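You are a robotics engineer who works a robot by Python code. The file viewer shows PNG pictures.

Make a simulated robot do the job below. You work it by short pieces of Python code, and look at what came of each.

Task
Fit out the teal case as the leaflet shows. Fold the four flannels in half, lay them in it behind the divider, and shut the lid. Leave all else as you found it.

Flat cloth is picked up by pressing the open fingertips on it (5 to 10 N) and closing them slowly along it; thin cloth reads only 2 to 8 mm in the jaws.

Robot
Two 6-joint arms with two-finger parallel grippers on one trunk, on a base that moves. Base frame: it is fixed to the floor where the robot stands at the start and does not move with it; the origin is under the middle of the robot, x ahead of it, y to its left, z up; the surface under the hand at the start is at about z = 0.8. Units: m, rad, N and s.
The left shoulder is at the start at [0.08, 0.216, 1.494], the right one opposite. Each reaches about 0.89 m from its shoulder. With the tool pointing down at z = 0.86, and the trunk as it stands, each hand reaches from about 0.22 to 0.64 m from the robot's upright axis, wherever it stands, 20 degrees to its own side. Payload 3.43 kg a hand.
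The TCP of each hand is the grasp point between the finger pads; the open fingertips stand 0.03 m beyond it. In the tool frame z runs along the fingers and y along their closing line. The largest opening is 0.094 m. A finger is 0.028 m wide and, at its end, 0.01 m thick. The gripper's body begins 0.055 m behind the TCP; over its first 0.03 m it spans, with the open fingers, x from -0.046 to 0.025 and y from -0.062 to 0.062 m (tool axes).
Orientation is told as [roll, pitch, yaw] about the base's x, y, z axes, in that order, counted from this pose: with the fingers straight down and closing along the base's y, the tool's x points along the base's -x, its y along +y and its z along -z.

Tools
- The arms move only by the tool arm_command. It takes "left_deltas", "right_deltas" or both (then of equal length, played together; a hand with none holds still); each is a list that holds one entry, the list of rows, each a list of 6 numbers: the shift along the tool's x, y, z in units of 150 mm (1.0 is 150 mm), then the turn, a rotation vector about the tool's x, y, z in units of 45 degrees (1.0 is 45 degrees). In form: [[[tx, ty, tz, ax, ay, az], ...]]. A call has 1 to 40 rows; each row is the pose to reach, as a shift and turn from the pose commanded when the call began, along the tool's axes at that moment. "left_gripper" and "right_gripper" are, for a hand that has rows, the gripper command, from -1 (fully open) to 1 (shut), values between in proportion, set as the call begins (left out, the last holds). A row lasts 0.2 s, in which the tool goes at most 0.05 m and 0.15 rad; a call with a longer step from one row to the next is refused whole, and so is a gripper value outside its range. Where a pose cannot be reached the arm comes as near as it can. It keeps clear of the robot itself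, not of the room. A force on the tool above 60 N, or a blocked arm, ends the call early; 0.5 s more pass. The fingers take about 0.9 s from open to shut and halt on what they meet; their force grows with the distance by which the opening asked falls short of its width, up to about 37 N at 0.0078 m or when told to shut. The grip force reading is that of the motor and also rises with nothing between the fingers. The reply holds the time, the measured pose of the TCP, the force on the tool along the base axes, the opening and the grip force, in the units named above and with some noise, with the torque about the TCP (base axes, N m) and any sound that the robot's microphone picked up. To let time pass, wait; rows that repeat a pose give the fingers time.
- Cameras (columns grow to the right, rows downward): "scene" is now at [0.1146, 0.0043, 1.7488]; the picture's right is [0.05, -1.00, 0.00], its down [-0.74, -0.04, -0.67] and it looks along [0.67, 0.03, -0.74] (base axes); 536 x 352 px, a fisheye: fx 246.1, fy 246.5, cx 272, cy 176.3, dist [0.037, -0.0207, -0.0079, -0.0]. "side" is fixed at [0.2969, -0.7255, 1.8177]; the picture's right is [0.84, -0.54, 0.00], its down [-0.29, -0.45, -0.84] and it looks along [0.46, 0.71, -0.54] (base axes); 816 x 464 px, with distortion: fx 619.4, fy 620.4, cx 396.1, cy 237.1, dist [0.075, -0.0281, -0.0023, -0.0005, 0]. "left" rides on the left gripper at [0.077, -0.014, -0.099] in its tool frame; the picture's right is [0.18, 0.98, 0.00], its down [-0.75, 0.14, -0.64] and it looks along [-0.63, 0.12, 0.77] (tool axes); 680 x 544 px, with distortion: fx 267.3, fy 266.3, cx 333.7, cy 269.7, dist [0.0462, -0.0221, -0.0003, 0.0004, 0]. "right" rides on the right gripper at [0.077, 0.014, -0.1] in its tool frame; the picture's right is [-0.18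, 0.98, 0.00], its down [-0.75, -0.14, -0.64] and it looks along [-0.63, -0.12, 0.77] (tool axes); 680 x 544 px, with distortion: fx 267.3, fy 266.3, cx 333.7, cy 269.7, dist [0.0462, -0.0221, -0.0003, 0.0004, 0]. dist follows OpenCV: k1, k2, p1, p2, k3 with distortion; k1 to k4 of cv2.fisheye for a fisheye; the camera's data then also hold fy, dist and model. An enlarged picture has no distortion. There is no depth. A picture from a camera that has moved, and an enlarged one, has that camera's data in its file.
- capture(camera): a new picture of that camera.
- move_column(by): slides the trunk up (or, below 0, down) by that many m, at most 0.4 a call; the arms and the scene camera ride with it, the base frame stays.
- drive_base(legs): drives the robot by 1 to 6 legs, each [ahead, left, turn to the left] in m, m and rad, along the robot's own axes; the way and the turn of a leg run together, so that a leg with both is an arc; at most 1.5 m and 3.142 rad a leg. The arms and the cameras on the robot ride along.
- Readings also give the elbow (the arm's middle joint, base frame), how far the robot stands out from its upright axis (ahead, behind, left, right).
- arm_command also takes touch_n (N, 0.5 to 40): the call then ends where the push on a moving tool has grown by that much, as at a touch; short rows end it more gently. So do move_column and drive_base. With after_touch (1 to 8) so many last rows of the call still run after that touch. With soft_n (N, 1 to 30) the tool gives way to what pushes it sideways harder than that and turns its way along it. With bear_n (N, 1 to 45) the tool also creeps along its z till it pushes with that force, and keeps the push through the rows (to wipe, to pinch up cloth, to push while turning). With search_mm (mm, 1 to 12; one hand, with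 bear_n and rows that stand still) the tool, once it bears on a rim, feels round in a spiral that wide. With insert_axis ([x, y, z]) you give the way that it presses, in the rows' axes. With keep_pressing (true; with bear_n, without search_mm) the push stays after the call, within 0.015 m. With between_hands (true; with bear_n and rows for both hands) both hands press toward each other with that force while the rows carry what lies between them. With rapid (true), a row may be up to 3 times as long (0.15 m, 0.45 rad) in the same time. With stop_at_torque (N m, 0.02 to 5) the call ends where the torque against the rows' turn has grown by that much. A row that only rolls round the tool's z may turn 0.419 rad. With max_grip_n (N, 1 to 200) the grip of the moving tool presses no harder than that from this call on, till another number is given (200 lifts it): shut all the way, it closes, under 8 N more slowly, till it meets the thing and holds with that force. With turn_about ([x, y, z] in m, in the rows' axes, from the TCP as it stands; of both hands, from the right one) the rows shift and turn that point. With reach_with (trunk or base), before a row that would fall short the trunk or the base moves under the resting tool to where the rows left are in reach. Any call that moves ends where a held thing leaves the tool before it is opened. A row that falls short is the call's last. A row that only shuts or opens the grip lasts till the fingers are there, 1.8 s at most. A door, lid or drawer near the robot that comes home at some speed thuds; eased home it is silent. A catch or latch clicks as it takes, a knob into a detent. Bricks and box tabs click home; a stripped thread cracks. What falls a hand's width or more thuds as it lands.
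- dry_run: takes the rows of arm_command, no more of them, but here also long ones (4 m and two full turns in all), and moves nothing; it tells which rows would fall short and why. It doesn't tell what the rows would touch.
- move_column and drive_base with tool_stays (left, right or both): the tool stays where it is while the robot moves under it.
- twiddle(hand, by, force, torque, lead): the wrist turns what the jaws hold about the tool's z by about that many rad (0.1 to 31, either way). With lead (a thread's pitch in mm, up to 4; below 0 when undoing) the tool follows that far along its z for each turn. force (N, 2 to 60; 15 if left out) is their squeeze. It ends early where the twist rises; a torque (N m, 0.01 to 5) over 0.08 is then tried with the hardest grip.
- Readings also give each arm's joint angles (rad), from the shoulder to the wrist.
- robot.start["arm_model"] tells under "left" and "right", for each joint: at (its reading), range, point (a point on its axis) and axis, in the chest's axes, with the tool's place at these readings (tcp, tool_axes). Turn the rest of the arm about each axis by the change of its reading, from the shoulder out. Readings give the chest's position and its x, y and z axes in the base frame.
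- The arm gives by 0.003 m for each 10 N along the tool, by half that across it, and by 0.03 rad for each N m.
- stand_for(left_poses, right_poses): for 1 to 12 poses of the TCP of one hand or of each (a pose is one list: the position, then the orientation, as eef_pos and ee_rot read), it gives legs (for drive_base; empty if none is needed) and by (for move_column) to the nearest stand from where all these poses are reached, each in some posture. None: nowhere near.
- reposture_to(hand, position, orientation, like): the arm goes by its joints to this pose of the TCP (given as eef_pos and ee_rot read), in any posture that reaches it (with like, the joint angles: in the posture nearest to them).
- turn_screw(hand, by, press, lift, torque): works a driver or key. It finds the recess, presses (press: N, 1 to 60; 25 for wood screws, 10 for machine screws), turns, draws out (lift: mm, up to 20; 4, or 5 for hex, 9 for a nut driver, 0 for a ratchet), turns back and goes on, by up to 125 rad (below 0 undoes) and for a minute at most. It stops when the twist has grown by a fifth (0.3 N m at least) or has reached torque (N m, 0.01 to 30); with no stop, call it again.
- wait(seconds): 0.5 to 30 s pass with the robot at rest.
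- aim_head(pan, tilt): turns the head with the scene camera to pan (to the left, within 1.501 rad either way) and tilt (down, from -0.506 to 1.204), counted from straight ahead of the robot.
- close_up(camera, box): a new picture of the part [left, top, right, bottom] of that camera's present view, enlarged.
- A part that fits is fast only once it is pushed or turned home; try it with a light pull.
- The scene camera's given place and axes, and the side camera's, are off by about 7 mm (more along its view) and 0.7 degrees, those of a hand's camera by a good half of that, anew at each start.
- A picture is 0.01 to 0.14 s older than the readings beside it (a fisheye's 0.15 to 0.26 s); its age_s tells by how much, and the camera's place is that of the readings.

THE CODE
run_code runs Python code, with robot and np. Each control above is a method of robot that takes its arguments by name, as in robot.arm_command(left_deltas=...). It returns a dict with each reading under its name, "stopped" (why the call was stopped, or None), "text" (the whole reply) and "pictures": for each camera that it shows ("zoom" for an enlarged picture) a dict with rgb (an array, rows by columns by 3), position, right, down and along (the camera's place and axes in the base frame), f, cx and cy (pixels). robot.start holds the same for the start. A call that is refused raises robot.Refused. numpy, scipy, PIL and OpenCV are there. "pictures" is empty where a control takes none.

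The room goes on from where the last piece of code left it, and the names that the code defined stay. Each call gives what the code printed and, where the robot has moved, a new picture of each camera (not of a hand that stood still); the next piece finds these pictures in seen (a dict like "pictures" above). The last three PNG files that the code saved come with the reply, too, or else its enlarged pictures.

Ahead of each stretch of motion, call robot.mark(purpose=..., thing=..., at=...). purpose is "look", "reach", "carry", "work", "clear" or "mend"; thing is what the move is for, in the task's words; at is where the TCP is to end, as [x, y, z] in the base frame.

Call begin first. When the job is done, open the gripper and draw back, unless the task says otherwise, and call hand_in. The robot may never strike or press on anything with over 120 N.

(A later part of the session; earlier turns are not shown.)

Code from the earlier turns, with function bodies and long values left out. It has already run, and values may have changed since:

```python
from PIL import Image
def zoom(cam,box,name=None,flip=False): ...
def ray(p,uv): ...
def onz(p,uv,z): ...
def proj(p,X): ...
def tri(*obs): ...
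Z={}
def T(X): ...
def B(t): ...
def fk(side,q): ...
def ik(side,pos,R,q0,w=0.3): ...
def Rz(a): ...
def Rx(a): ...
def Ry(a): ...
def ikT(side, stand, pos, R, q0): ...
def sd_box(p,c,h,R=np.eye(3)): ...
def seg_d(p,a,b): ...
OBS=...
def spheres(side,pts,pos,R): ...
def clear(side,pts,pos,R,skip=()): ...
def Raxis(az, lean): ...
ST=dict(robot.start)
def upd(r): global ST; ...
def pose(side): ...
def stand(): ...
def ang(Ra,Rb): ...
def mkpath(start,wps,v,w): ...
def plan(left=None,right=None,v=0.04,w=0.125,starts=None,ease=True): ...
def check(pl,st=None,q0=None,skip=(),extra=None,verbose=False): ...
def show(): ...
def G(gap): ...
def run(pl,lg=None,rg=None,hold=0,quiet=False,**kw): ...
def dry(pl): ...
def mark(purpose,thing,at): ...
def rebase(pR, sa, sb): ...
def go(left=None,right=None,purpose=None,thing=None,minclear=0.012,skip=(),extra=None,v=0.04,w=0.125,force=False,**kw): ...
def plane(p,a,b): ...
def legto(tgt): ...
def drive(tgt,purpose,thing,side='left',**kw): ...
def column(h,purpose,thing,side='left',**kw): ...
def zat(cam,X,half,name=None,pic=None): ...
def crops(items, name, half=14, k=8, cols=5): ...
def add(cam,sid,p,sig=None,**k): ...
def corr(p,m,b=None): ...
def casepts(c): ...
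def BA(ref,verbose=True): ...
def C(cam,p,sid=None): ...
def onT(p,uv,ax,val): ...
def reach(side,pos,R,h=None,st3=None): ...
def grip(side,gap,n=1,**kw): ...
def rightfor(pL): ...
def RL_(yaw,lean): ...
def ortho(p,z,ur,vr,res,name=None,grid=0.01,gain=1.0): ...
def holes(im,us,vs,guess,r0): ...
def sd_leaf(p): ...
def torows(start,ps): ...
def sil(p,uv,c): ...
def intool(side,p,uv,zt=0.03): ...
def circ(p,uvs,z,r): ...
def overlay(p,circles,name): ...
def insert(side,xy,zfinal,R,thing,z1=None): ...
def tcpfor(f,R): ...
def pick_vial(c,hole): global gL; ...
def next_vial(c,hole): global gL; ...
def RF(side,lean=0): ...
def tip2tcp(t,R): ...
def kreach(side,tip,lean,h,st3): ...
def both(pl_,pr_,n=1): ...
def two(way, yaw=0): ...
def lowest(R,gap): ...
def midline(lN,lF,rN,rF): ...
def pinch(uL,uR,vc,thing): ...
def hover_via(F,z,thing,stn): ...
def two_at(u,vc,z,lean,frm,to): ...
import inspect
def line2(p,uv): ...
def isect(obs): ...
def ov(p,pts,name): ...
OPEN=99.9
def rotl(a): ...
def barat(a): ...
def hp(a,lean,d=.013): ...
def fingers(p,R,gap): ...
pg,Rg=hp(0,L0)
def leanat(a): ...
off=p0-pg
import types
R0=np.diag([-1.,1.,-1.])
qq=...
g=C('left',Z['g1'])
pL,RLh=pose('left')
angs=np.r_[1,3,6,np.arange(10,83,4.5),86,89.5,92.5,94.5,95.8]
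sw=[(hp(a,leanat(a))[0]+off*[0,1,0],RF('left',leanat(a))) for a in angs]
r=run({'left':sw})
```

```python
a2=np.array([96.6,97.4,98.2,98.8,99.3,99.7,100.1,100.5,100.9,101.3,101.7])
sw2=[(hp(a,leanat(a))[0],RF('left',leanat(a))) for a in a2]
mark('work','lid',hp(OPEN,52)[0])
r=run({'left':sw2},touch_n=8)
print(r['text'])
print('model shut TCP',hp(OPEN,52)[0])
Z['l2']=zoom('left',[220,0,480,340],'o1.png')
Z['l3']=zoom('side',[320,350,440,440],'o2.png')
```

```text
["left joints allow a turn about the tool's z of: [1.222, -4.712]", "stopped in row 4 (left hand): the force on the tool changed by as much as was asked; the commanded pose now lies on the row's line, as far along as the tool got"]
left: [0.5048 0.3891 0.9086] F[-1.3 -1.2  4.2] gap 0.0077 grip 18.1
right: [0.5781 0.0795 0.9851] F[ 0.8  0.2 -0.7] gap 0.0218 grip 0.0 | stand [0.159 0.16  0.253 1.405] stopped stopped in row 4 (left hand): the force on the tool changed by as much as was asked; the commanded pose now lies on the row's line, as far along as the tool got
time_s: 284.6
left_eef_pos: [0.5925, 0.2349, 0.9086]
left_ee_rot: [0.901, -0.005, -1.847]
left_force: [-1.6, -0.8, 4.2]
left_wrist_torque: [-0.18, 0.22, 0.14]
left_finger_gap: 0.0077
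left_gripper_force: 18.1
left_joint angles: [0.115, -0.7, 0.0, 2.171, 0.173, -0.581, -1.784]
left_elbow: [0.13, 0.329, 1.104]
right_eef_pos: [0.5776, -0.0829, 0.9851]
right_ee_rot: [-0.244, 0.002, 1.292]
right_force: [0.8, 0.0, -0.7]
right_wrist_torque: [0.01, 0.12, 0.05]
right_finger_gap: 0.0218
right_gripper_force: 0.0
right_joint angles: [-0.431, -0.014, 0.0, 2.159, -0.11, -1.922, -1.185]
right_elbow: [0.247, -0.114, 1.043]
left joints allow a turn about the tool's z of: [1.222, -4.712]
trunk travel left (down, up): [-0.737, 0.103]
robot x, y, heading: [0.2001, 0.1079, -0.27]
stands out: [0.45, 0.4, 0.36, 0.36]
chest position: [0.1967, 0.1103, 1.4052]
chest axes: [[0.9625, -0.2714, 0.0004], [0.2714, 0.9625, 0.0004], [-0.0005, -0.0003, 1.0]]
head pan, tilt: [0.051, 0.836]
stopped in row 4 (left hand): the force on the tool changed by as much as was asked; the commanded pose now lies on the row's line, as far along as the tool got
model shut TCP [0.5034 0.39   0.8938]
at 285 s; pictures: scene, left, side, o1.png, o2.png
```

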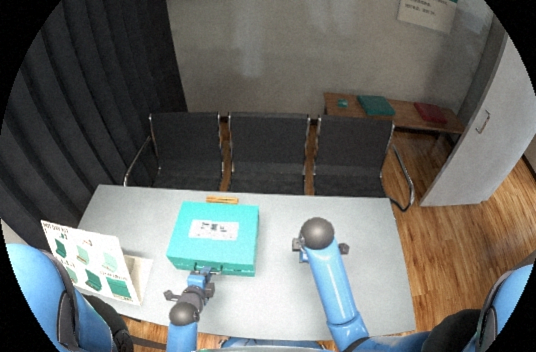

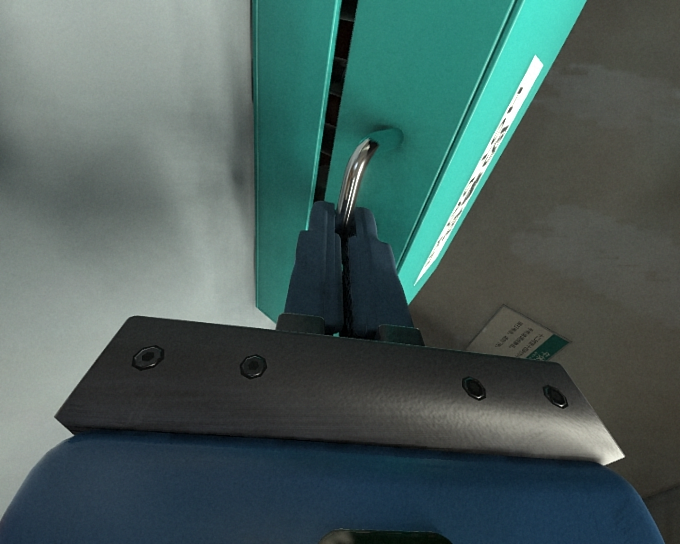

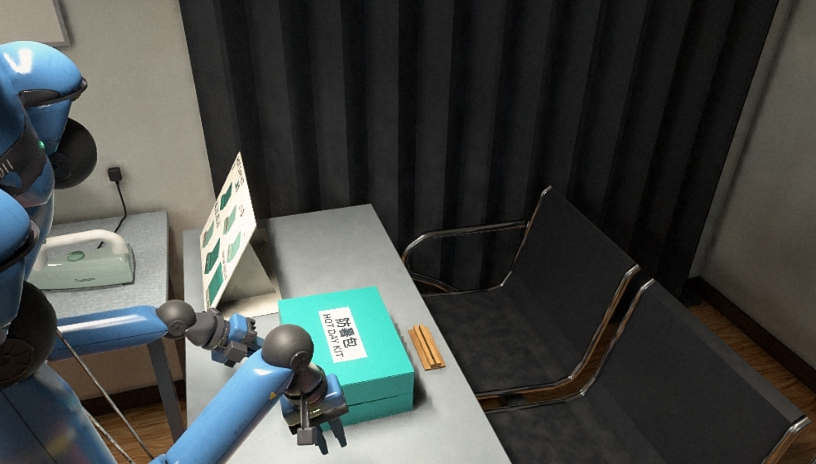

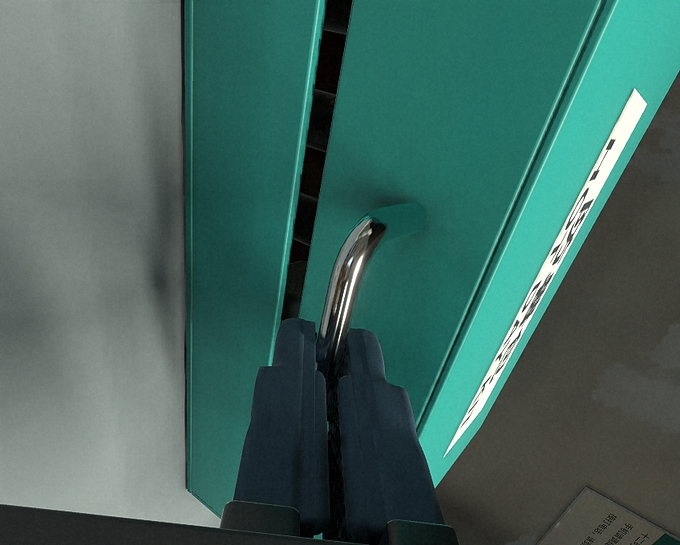

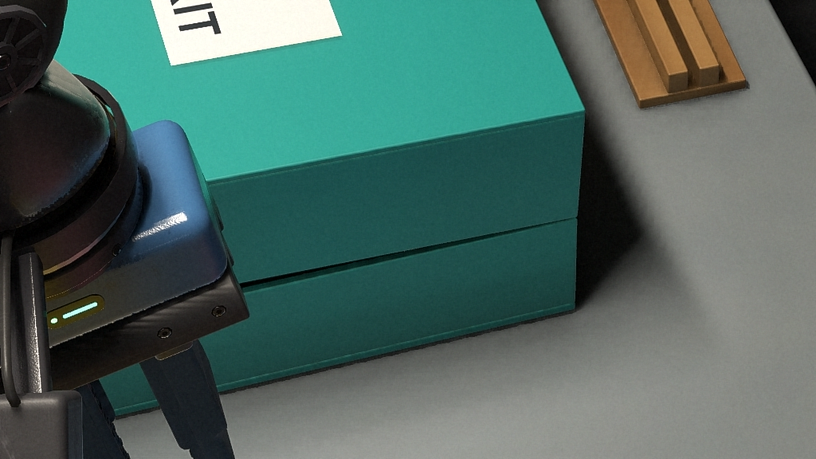

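```python
g=C('left',Z['l2'])
for nm,uv in (('base rim top',(312,100)),('base rim top',(290,260)),('lid lower edge',(336,100)),('lid lower edge',(310,260)),('base bottom',(186,100)),('base bottom',(188,400)),('lid top',(575,80)),('lid top',(450,375))):
    print(nm,onT(g,uv,0,.5455).round(4))
s=C('side',Z['l3'])
for nm,uv in (('hinge',(577,218)),('lid low',(250,283)),('rim',(250,289)),('top back',(584,111)),('top',(210,182)),('bot back',(575,309))):
    print(nm,onT(s,uv,1,.241).round(4))
pr=robot.capture(camera='right')['pictures']['right'];Image.fromarray(pr['rgb']).save('o1.png')
zz=zoom('left',[305,0,375,205],'o2.png')
im=zz['rgb'].astype(float);Image.fromarray((255*(im/255)**.45).astype(np.uint8)).save('o2.png')
Z['l4']=zoom('scene',[160,235,270,290],'o3.png')
```

```text
base rim top [0.5455 0.452  0.8563]
base rim top [0.5455 0.4066 0.857 ]
lid lower edge [0.5455 0.4535 0.8646]
lid lower edge [0.5455 0.4096 0.8655]
base bottom [0.5455 0.4422 0.8016]
base bottom [0.5455 0.3123 0.8031]
lid top [0.5455 0.4672 0.9229]
lid top [0.5455 0.3957 0.9248]
hinge [0.7799 0.241  0.8555]
lid low [0.6454 0.241  0.8594]
rim [0.6452 0.241  0.8561]
top back [0.7816 0.241  0.9144]
top [0.632  0.241  0.9188]
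bot back [0.7801 0.241  0.8024]
at 285 s; pictures: o1.png, o2.png, o3.png
```

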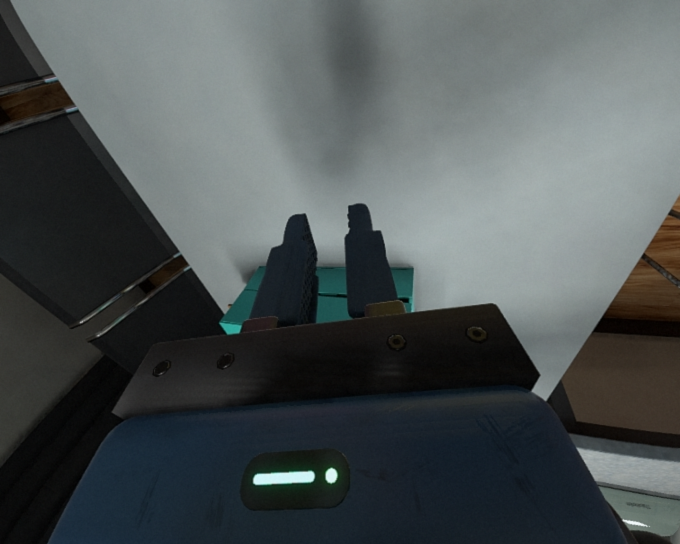

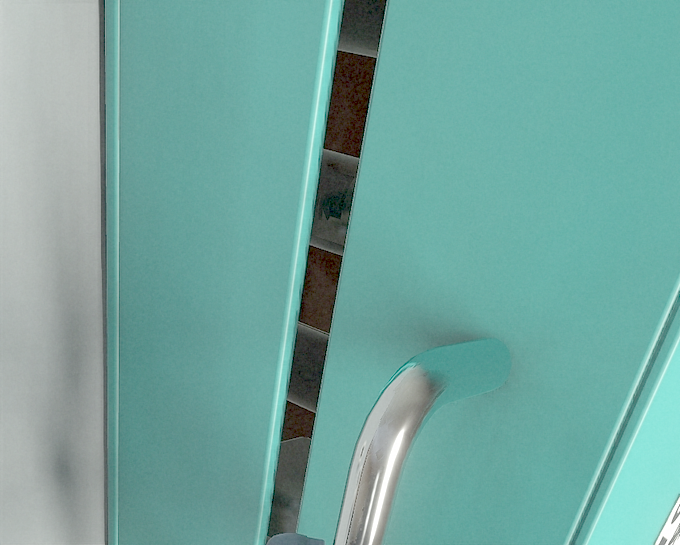

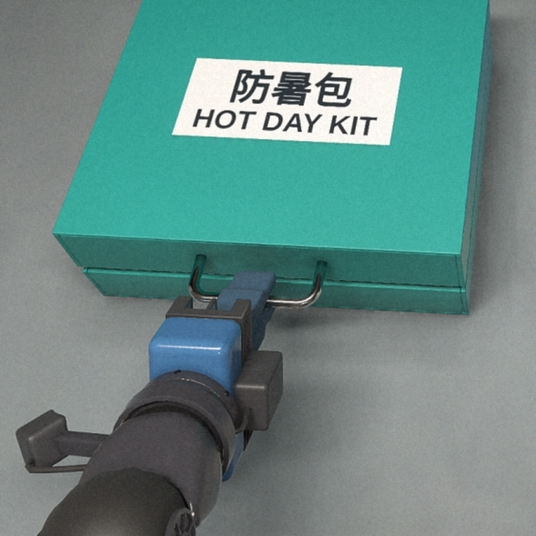

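```python
zz=zoom('right',[225,255,425,325],'o1.png')
im=zz['rgb'].astype(float);Image.fromarray((255*(im/255)**.6).astype(np.uint8)).save('o1.png')
zz=zoom('side',[340,385,420,415],'o2.png')
im=zz['rgb'].astype(float);Image.fromarray((255*(im/255)**.6).astype(np.uint8)).save('o2.png')
```

```text
at 285 s; pictures: o1.png, o2.png
```

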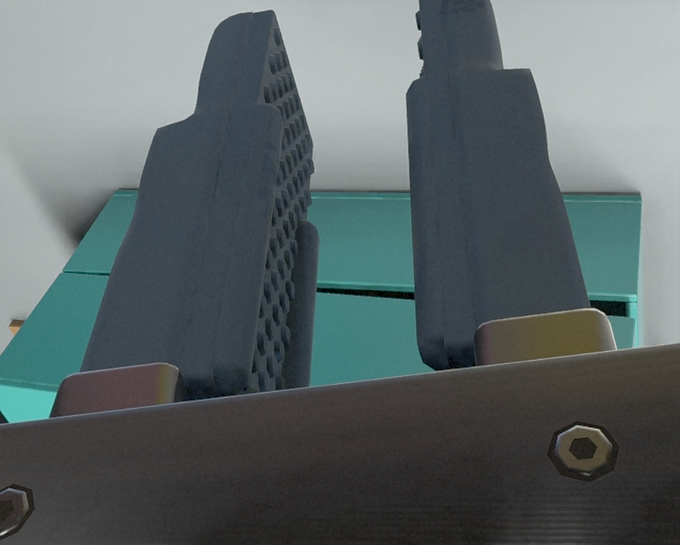

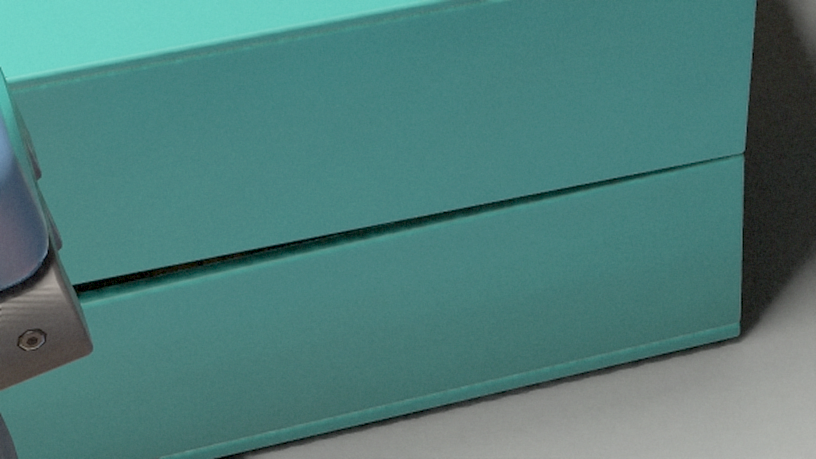

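```python
pa,Ra_=pose('left')
dn=np.array([-.125,0,-.992])
sw3=[(pa+dn*d,Ra_) for d in np.r_[np.arange(.0015,.0136,.0015),.0135]]
mark('work','lid',sw3[-1][0])
r=run({'left':sw3},touch_n=20)
print(r['text'])
Z['l2']=zoom('left',[220,0,480,340],'o1.png')
Z['l3']=zoom('side',[320,350,440,440],'o2.png')
```

```text
["left joints allow a turn about the tool's z of: [1.222, -4.887]", 'heard: click']
left: [0.5032 0.3891 0.898 ] F[-0.9 -3.3 10.2] gap 0.0077 grip 18.0
right: [0.578  0.0792 0.9853] F[ 0.2  0.5 -0.6] gap 0.0218 grip 0.0 | stand [0.158 0.16  0.253 1.405] stopped None
time_s: 286.9
left_eef_pos: [0.591, 0.2353, 0.898]
left_ee_rot: [0.908, -0.005, -1.847]
left_force: [-1.8, -2.9, 10.2]
left_wrist_torque: [-0.32, 0.19, 0.15]
left_finger_gap: 0.0077
left_gripper_force: 18.0
left_joint angles: [0.124, -0.698, 0.0, 2.133, 0.201, -0.539, -1.817]
left_elbow: [0.13, 0.327, 1.104]
right_eef_pos: [0.5774, -0.0832, 0.9853]
right_ee_rot: [-0.244, 0.0, 1.292]
right_force: [0.3, 0.4, -0.6]
right_wrist_torque: [-0.04, 0.07, 0.06]
right_finger_gap: 0.0218
right_gripper_force: 0.0
right_joint angles: [-0.431, -0.014, 0.0, 2.159, -0.11, -1.922, -1.185]
right_elbow: [0.247, -0.114, 1.043]
left joints allow a turn about the tool's z of: [1.222, -4.887]
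trunk travel left (down, up): [-0.737, 0.103]
robot x, y, heading: [0.2002, 0.1079, -0.27]
stands out: [0.45, 0.4, 0.36, 0.36]
chest position: [0.1963, 0.1099, 1.4053]
chest axes: [[0.9625, -0.2714, 0.0006], [0.2714, 0.9625, 0.0008], [-0.0008, -0.0006, 1.0]]
head pan, tilt: [0.051, 0.836]
heard: click
at 287 s; pictures: scene, left, side, o1.png, o2.png
```

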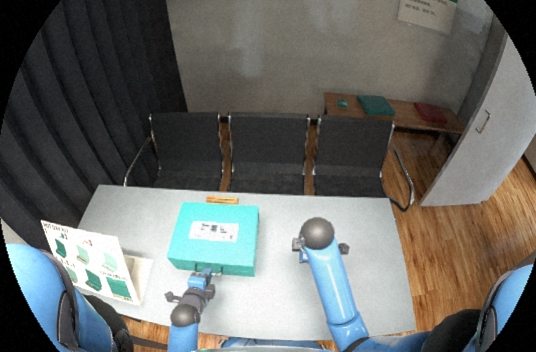

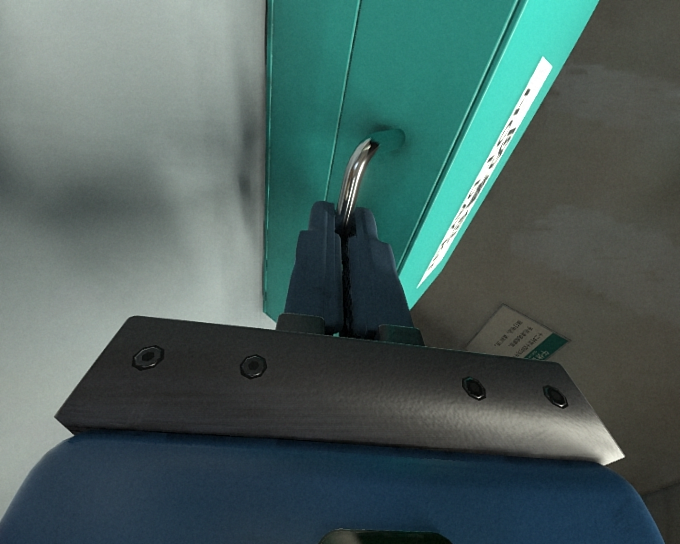

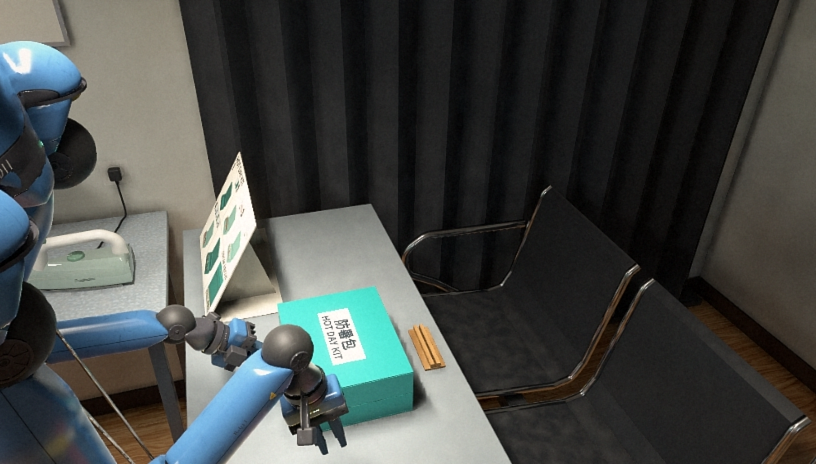

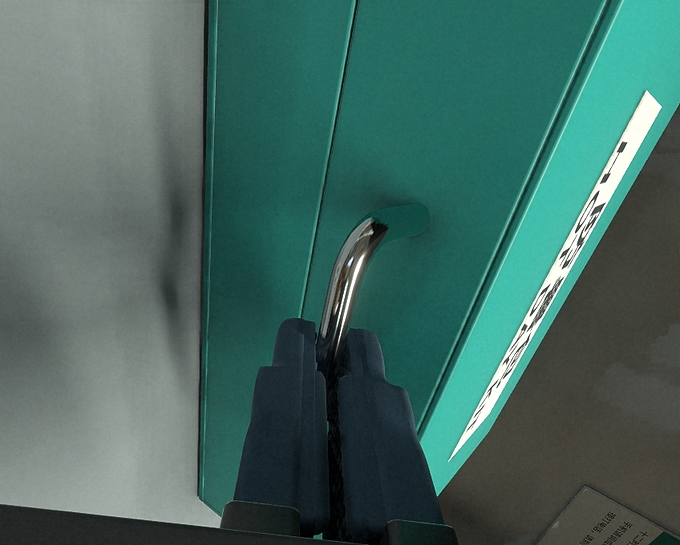

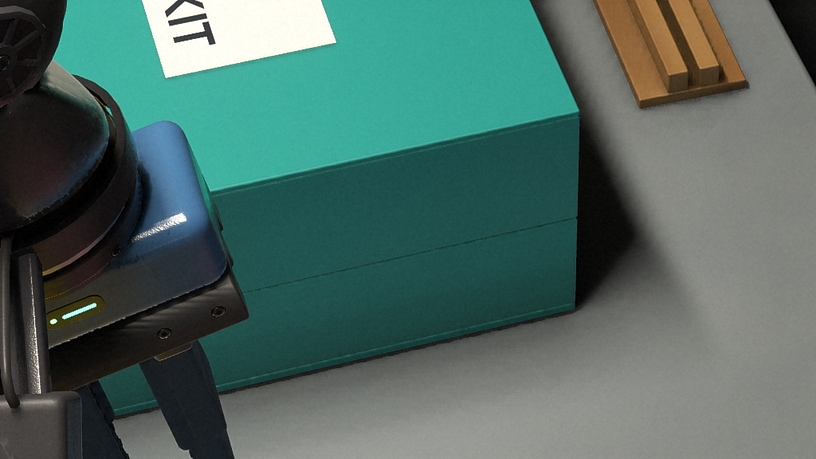

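```python
OBS['lid']=lambda p:sd_box(p,np.array([.663,.389,.885]),np.array([.118,.148,.030]))
OBS['handle']=lambda p:seg_d(p,np.array([.514,.346,.886]),np.array([.514,.435,.886]))-.004
pa,Ra_=pose('left')
endp=np.array([.455,.385,1.01])
wl=[(pa-.04*Ra_[:,2],Ra_),(endp,RF('left',25))]
pl=plan(left=wl,v=0.025)
print(robot.dry_run(left_deltas=[torows(pose('left'),pl['left'])])['text'][:300])
qq=np.array(ST['left_joint angles'])
for p_,R_ in pl['left']:
    qq,e,pts=ikT('left',stand(),p_,R_,qq);print(p_.round(3),round(e,4),qq.round(2),clear('left',pts,p_,R_)[0])
```

```text
left hand would fall short: row 6, 7 (row 6: joint 3 at its end (1 is at the shoulder); short by 0.011 m and 0.052 rad; the last pose is in reach with the trunk moved by 0.05 m; with reach_with the robot looks for a place from which the rows are in reach)
[0.491 0.389 0.905] 0.0 [ 0.14 -0.74  0.    2.17  0.23 -0.54 -1.85] (0.081, 'handle', 'body')
[0.473 0.389 0.92 ] 0.0 [ 0.18 -0.8   0.    2.23  0.28 -0.55 -1.91] (0.103, 'table', 'body')
[0.466 0.389 0.938] 0.0 [ 0.16 -0.8   0.    2.34  0.18 -0.75 -1.81] (0.122, 'handle', 'body')
[0.46  0.388 0.958] 0.0 [ 0.13 -0.77  0.    2.45  0.1  -0.99 -1.73] (0.141, 'handle', 'body')
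[0.457 0.387 0.981] 0.0 [ 0.1  -0.71  0.    2.54  0.06 -1.27 -1.67] (0.16, 'lid', 'body')
[0.455 0.386 0.999] 0.013 [ 0.08 -0.62  0.    2.56  0.04 -1.46 -1.65] (0.173, 'lid', 'body')
[0.455 0.385 1.01 ] 0.0215 [ 0.07 -0.55  0.    2.56  0.03 -1.58 -1.64] (0.18, 'lid', 'body')
at 287 s; pictures: scene, side
```

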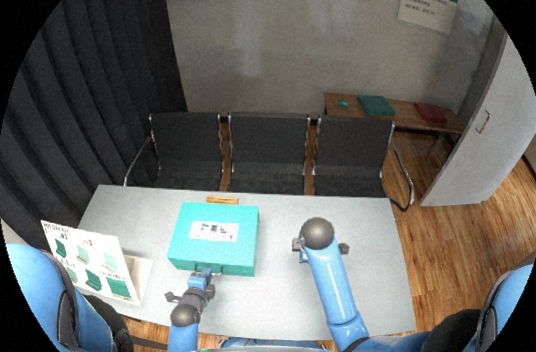

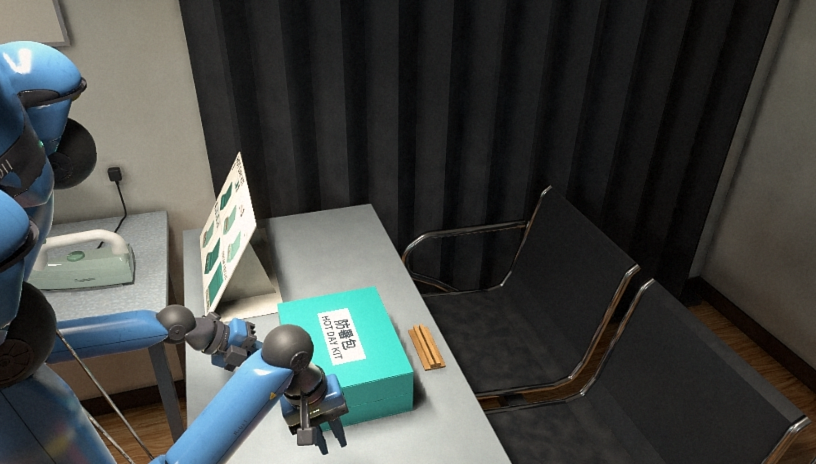

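```python
endp=np.array([.515,.39,1.035])
wl=[(pa-.04*Ra_[:,2],Ra_),(np.array([.478,.389,.98]),RF('left',40)),(endp,RF('left',27))]
pl=plan(left=wl,v=0.025)
print(robot.dry_run(left_deltas=[torows(pose('left'),pl['left'])])['text'][:300])
qq=np.array(ST['left_joint angles'])
for p_,R_ in pl['left']:
    qq,e,pts=ikT('left',stand(),p_,R_,qq);Fg=fingers(p_,R_,.094)
    print(p_.round(3),round(e,4),qq.round(2),clear('left',pts,p_,R_)[0],{k:OBS[k](Fg).min().round(3) for k in ('lid','handle','table','case')})
```

```text
left hand would fall short: row 7 (row 7: joint 3 at its end (1 is at the shoulder); short by 0.02 m and 0.07 rad; the last pose is in reach with the trunk moved by 0.05 m; with reach_with the robot looks for a place from which the rows are in reach)
[0.488 0.389 0.905] 0.0 [ 0.15 -0.74  0.    2.17  0.24 -0.53 -1.86] (0.083, 'handle', 'body') {'lid': np.float64(0.01), 'handle': np.float64(0.042), 'table': np.float64(0.04), 'case': np.float64(0.062)}
[0.472 0.389 0.921] 0.0 [ 0.18 -0.8   0.    2.24  0.28 -0.55 -1.92] (0.104, 'table', 'body') {'lid': np.float64(0.032), 'handle': np.float64(0.048), 'table': np.float64(0.056), 'case': np.float64(0.079)}
[0.473 0.389 0.943] 0.0 [ 0.15 -0.79  0.    2.35  0.17 -0.74 -1.8 ] (0.121, 'handle', 'body') {'lid': np.float64(0.046), 'handle': np.float64(0.047), 'table': np.float64(0.079), 'case': np.float64(0.089)}
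[0.476 0.389 0.969] 0.0 [ 0.13 -0.74  0.    2.45  0.11 -0.98 -1.73] (0.141, 'handle', 'body') {'lid': np.float64(0.065), 'handle': np.float64(0.056), 'table': np.float64(0.107), 'case': np.float64(0.104)}
[0.482 0.389 0.992] 0.0 [ 0.11 -0.66  0.    2.53  0.07 -1.22 -1.68] (0.155, 'lid', 'body') {'lid': np.float64(0.082), 'handle': np.float64(0.07), 'table': np.float64(0.132), 'case': np.float64(0.119)}
[0.494 0.389 1.013] 0.0044 [ 0.09 -0.53  0.    2.56  0.05 -1.47 -1.65] (0.165, 'lid', 'body') {'lid': np.float64(0.088), 'handle': np.float64(0.084), 'table': np.float64(0.155), 'case': np.float64(0.131)}
[0.507 0.39  1.028] 0.0067 [ 0.08 -0.4   0.    2.56  0.04 -1.66 -1.64] (0.166, 'leaf', 'cam') {'lid': np.float64(0.09), 'handle': np.float64(0.093), 'table': np.float64(0.172), 'case': np.float64(0.14)}
[0.515 0.39  1.035] 0.0051 [ 0.07 -0.34  0.    2.56  0.04 -1.76 -1.63] (0.164, 'leaf', 'cam') {'lid': np.float64(0.093), 'handle': np.float64(0.099), 'table': np.float64(0.18), 'case': np.float64(0.145)}
at 287 s; pictures: scene, side
```

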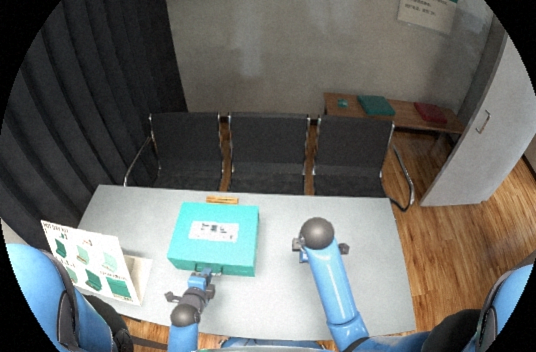

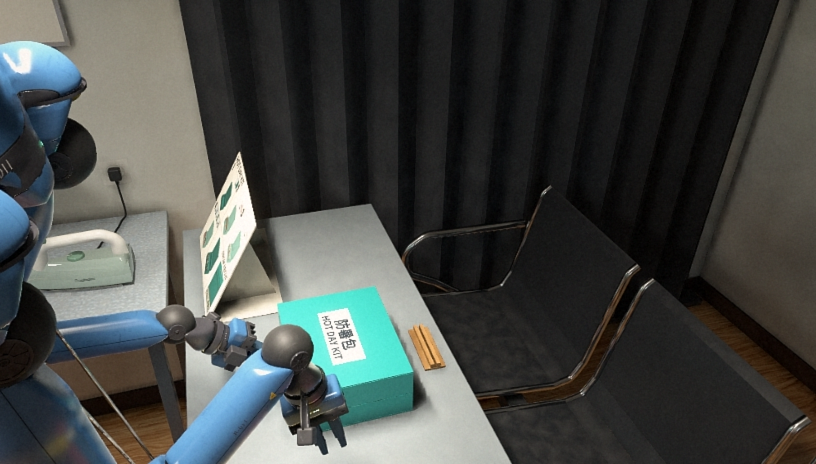

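```python
endp=np.array([.555,.39,1.05])
wl=[(pa-.04*Ra_[:,2],Ra_),(np.array([.488,.389,.975]),RF('left',47)),(endp,RF('left',42))]
pl=plan(left=wl,v=0.025)
t=robot.dry_run(left_deltas=[torows(pose('left'),pl['left'])])['text'];print(t[:300])
qq=np.array(ST['left_joint angles']);ok='would fall' not in t
for p_,R_ in pl['left']:
    qq,e,pts=ikT('left',stand(),p_,R_,qq);Fg=fingers(p_,R_,.094);d=min(OBS[k](Fg).min() for k in ('lid','handle','table','case'))
    print(p_.round(3),round(e,4),qq.round(2),round(d,3));ok&=(d>.005 and e<.001)
if ok:
    mark('clear','lid handle',endp)
    r=grip('left',0.022,n=1)
    pl['right']=[pose('right')]*len(pl['left'])
    r=run(pl,lg=.094,rg=.094)
    Z['f1']=zoom('scene',[150,190,280,290],'o1.png')
    Z['f2']=zoom('side',[250,280,450,440],'o2.png')
```

```text
every row is in reach
[0.487 0.389 0.905] 0.0 [ 0.15 -0.75  0.    2.17  0.24 -0.53 -1.87] 0.01
[0.472 0.389 0.922] 0.0 [ 0.18 -0.8   0.    2.24  0.28 -0.55 -1.92] 0.033
[0.476 0.389 0.945] 0.0 [ 0.16 -0.79  0.    2.33  0.2  -0.69 -1.83] 0.041
[0.486 0.389 0.971] 0.0 [ 0.13 -0.75  0.    2.42  0.13 -0.85 -1.75] 0.044
[0.497 0.389 0.992] 0.0 [ 0.11 -0.7   0.    2.48  0.1  -0.99 -1.71] 0.052
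[0.512 0.389 1.012] 0.0 [ 0.1  -0.62  0.    2.52  0.08 -1.13 -1.68] 0.062
[0.53  0.39  1.031] 0.0 [ 0.09 -0.52  0.    2.55  0.07 -1.27 -1.66] 0.065
[0.546 0.39  1.044] 0.0 [ 0.08 -0.44  0.    2.55  0.06 -1.38 -1.64] 0.071
[0.555 0.39  1.05 ] 0.0 [ 0.07 -0.39  0.    2.55  0.05 -1.43 -1.64] 0.076
["left joints allow a turn about the tool's z of: [1.222, -4.712]"]
left: [0.5038 0.389  0.897 ] F[-0.8  0.4  1.4] gap 0.0218 grip 0.0
right: [0.5786 0.0799 0.9851] F[ 0.6  0.5 -0.1] gap 0.0218 grip 0.1 | stand [0.159 0.161 0.253 1.405] stopped None
["left joints allow a turn about the tool's z of: [1.222, -4.538]", "right joints allow a turn about the tool's z of: [4.189, -1.745]"]
left: [0.5552 0.3913 1.047 ] F[ 0.3 -0.2  1.8] gap 0.0941 grip 0.1
right: [0.5788 0.0798 0.9851] F[ 0.6 -0.3 -0.2] gap 0.0941 grip 0.2 | stand [0.16  0.161 0.253 1.405] stopped None
at 292 s; pictures: scene, right, left, side, o1.png, o2.png
```

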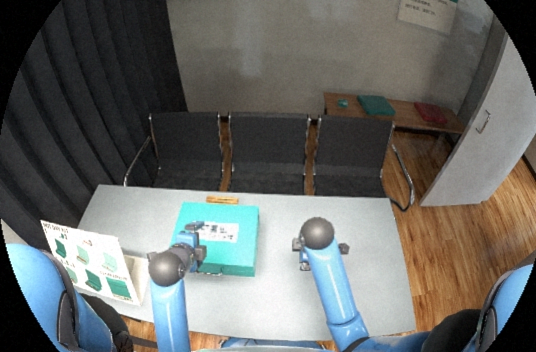

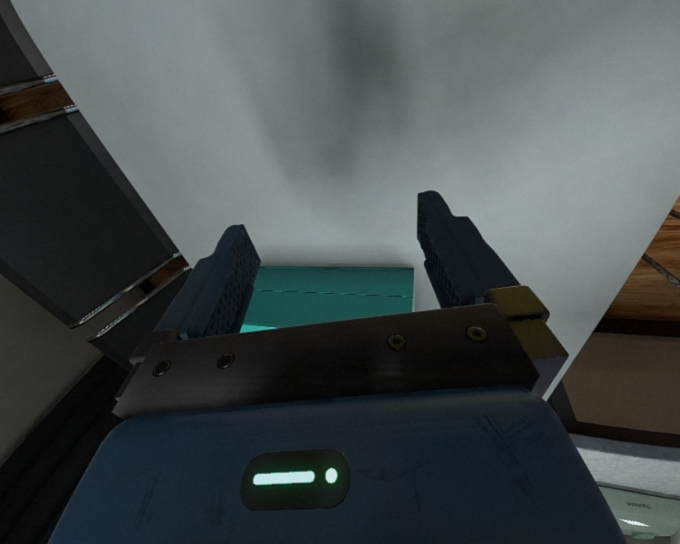

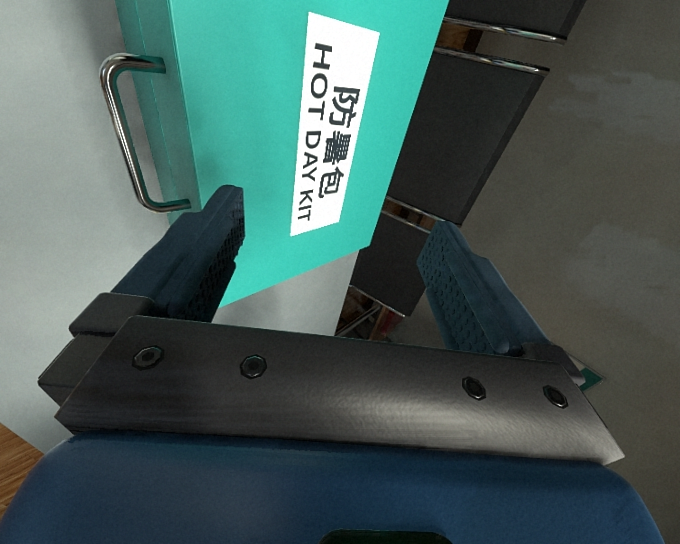

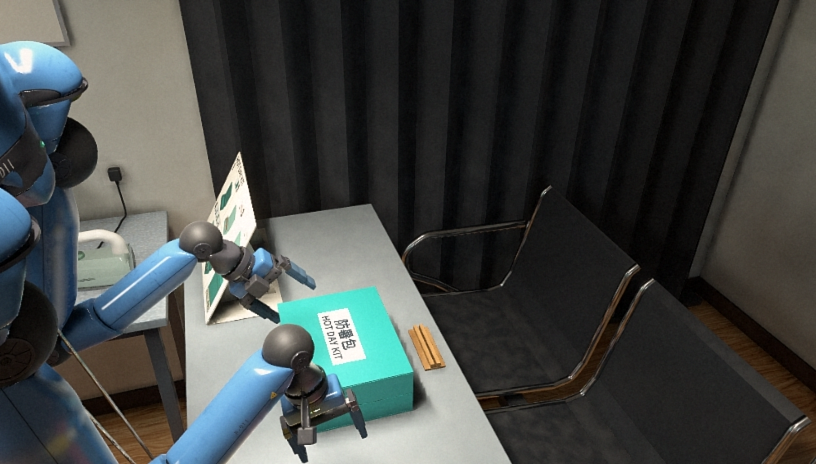

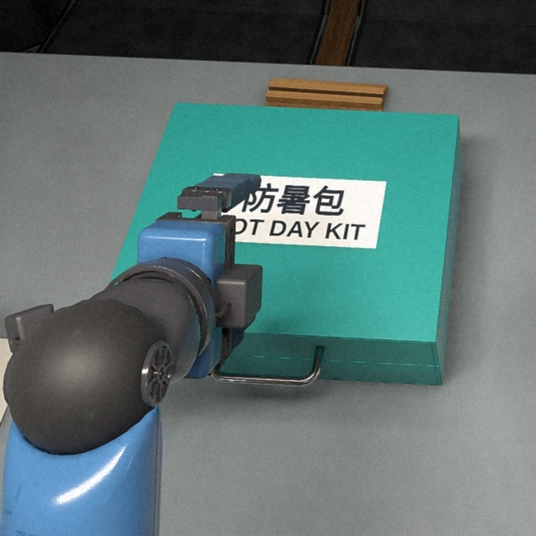

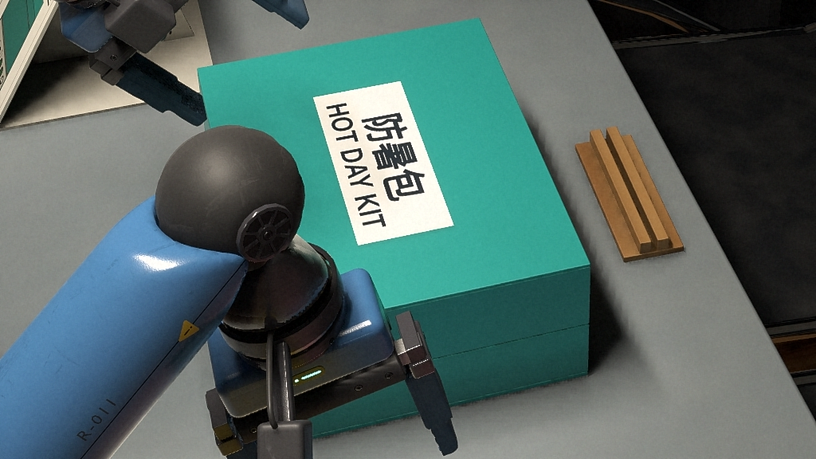

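```python
zz=zoom('right',[235,255,425,335],'o1.png')
im=zz['rgb'].astype(float);Image.fromarray((255*(im/255)**.65).astype(np.uint8)).save('o1.png')
zz=zoom('left',[80,0,240,230],'o2.png')
```

```text
at 292 s; pictures: o1.png, o2.png
```

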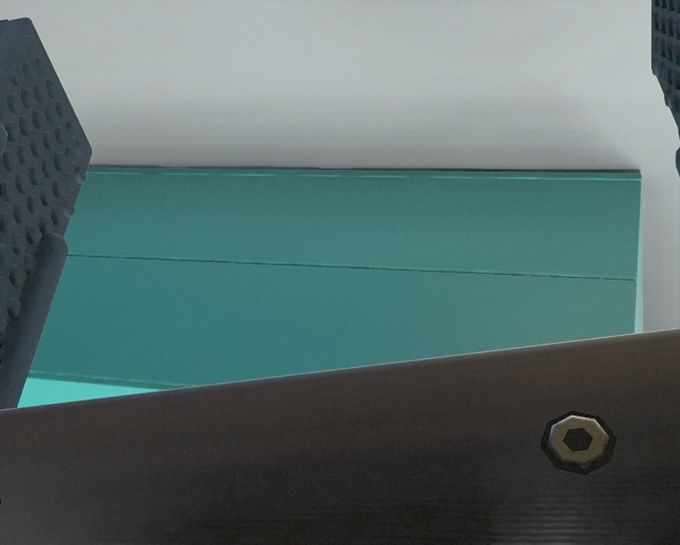

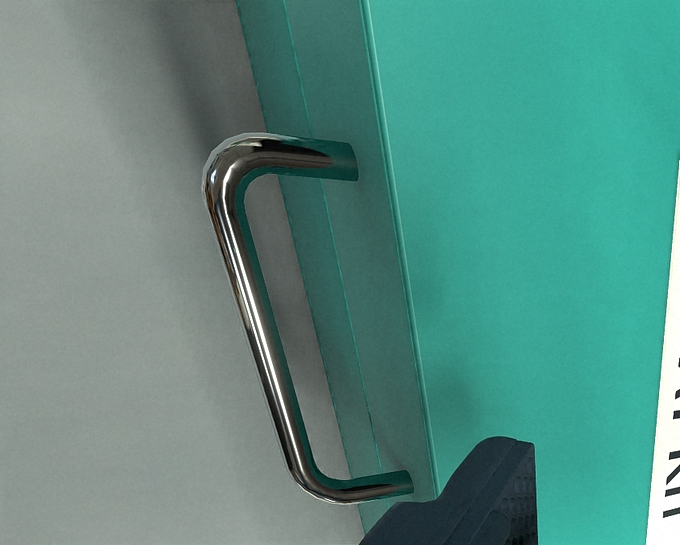

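Request:
hand_in()

```text
Handed in.
```

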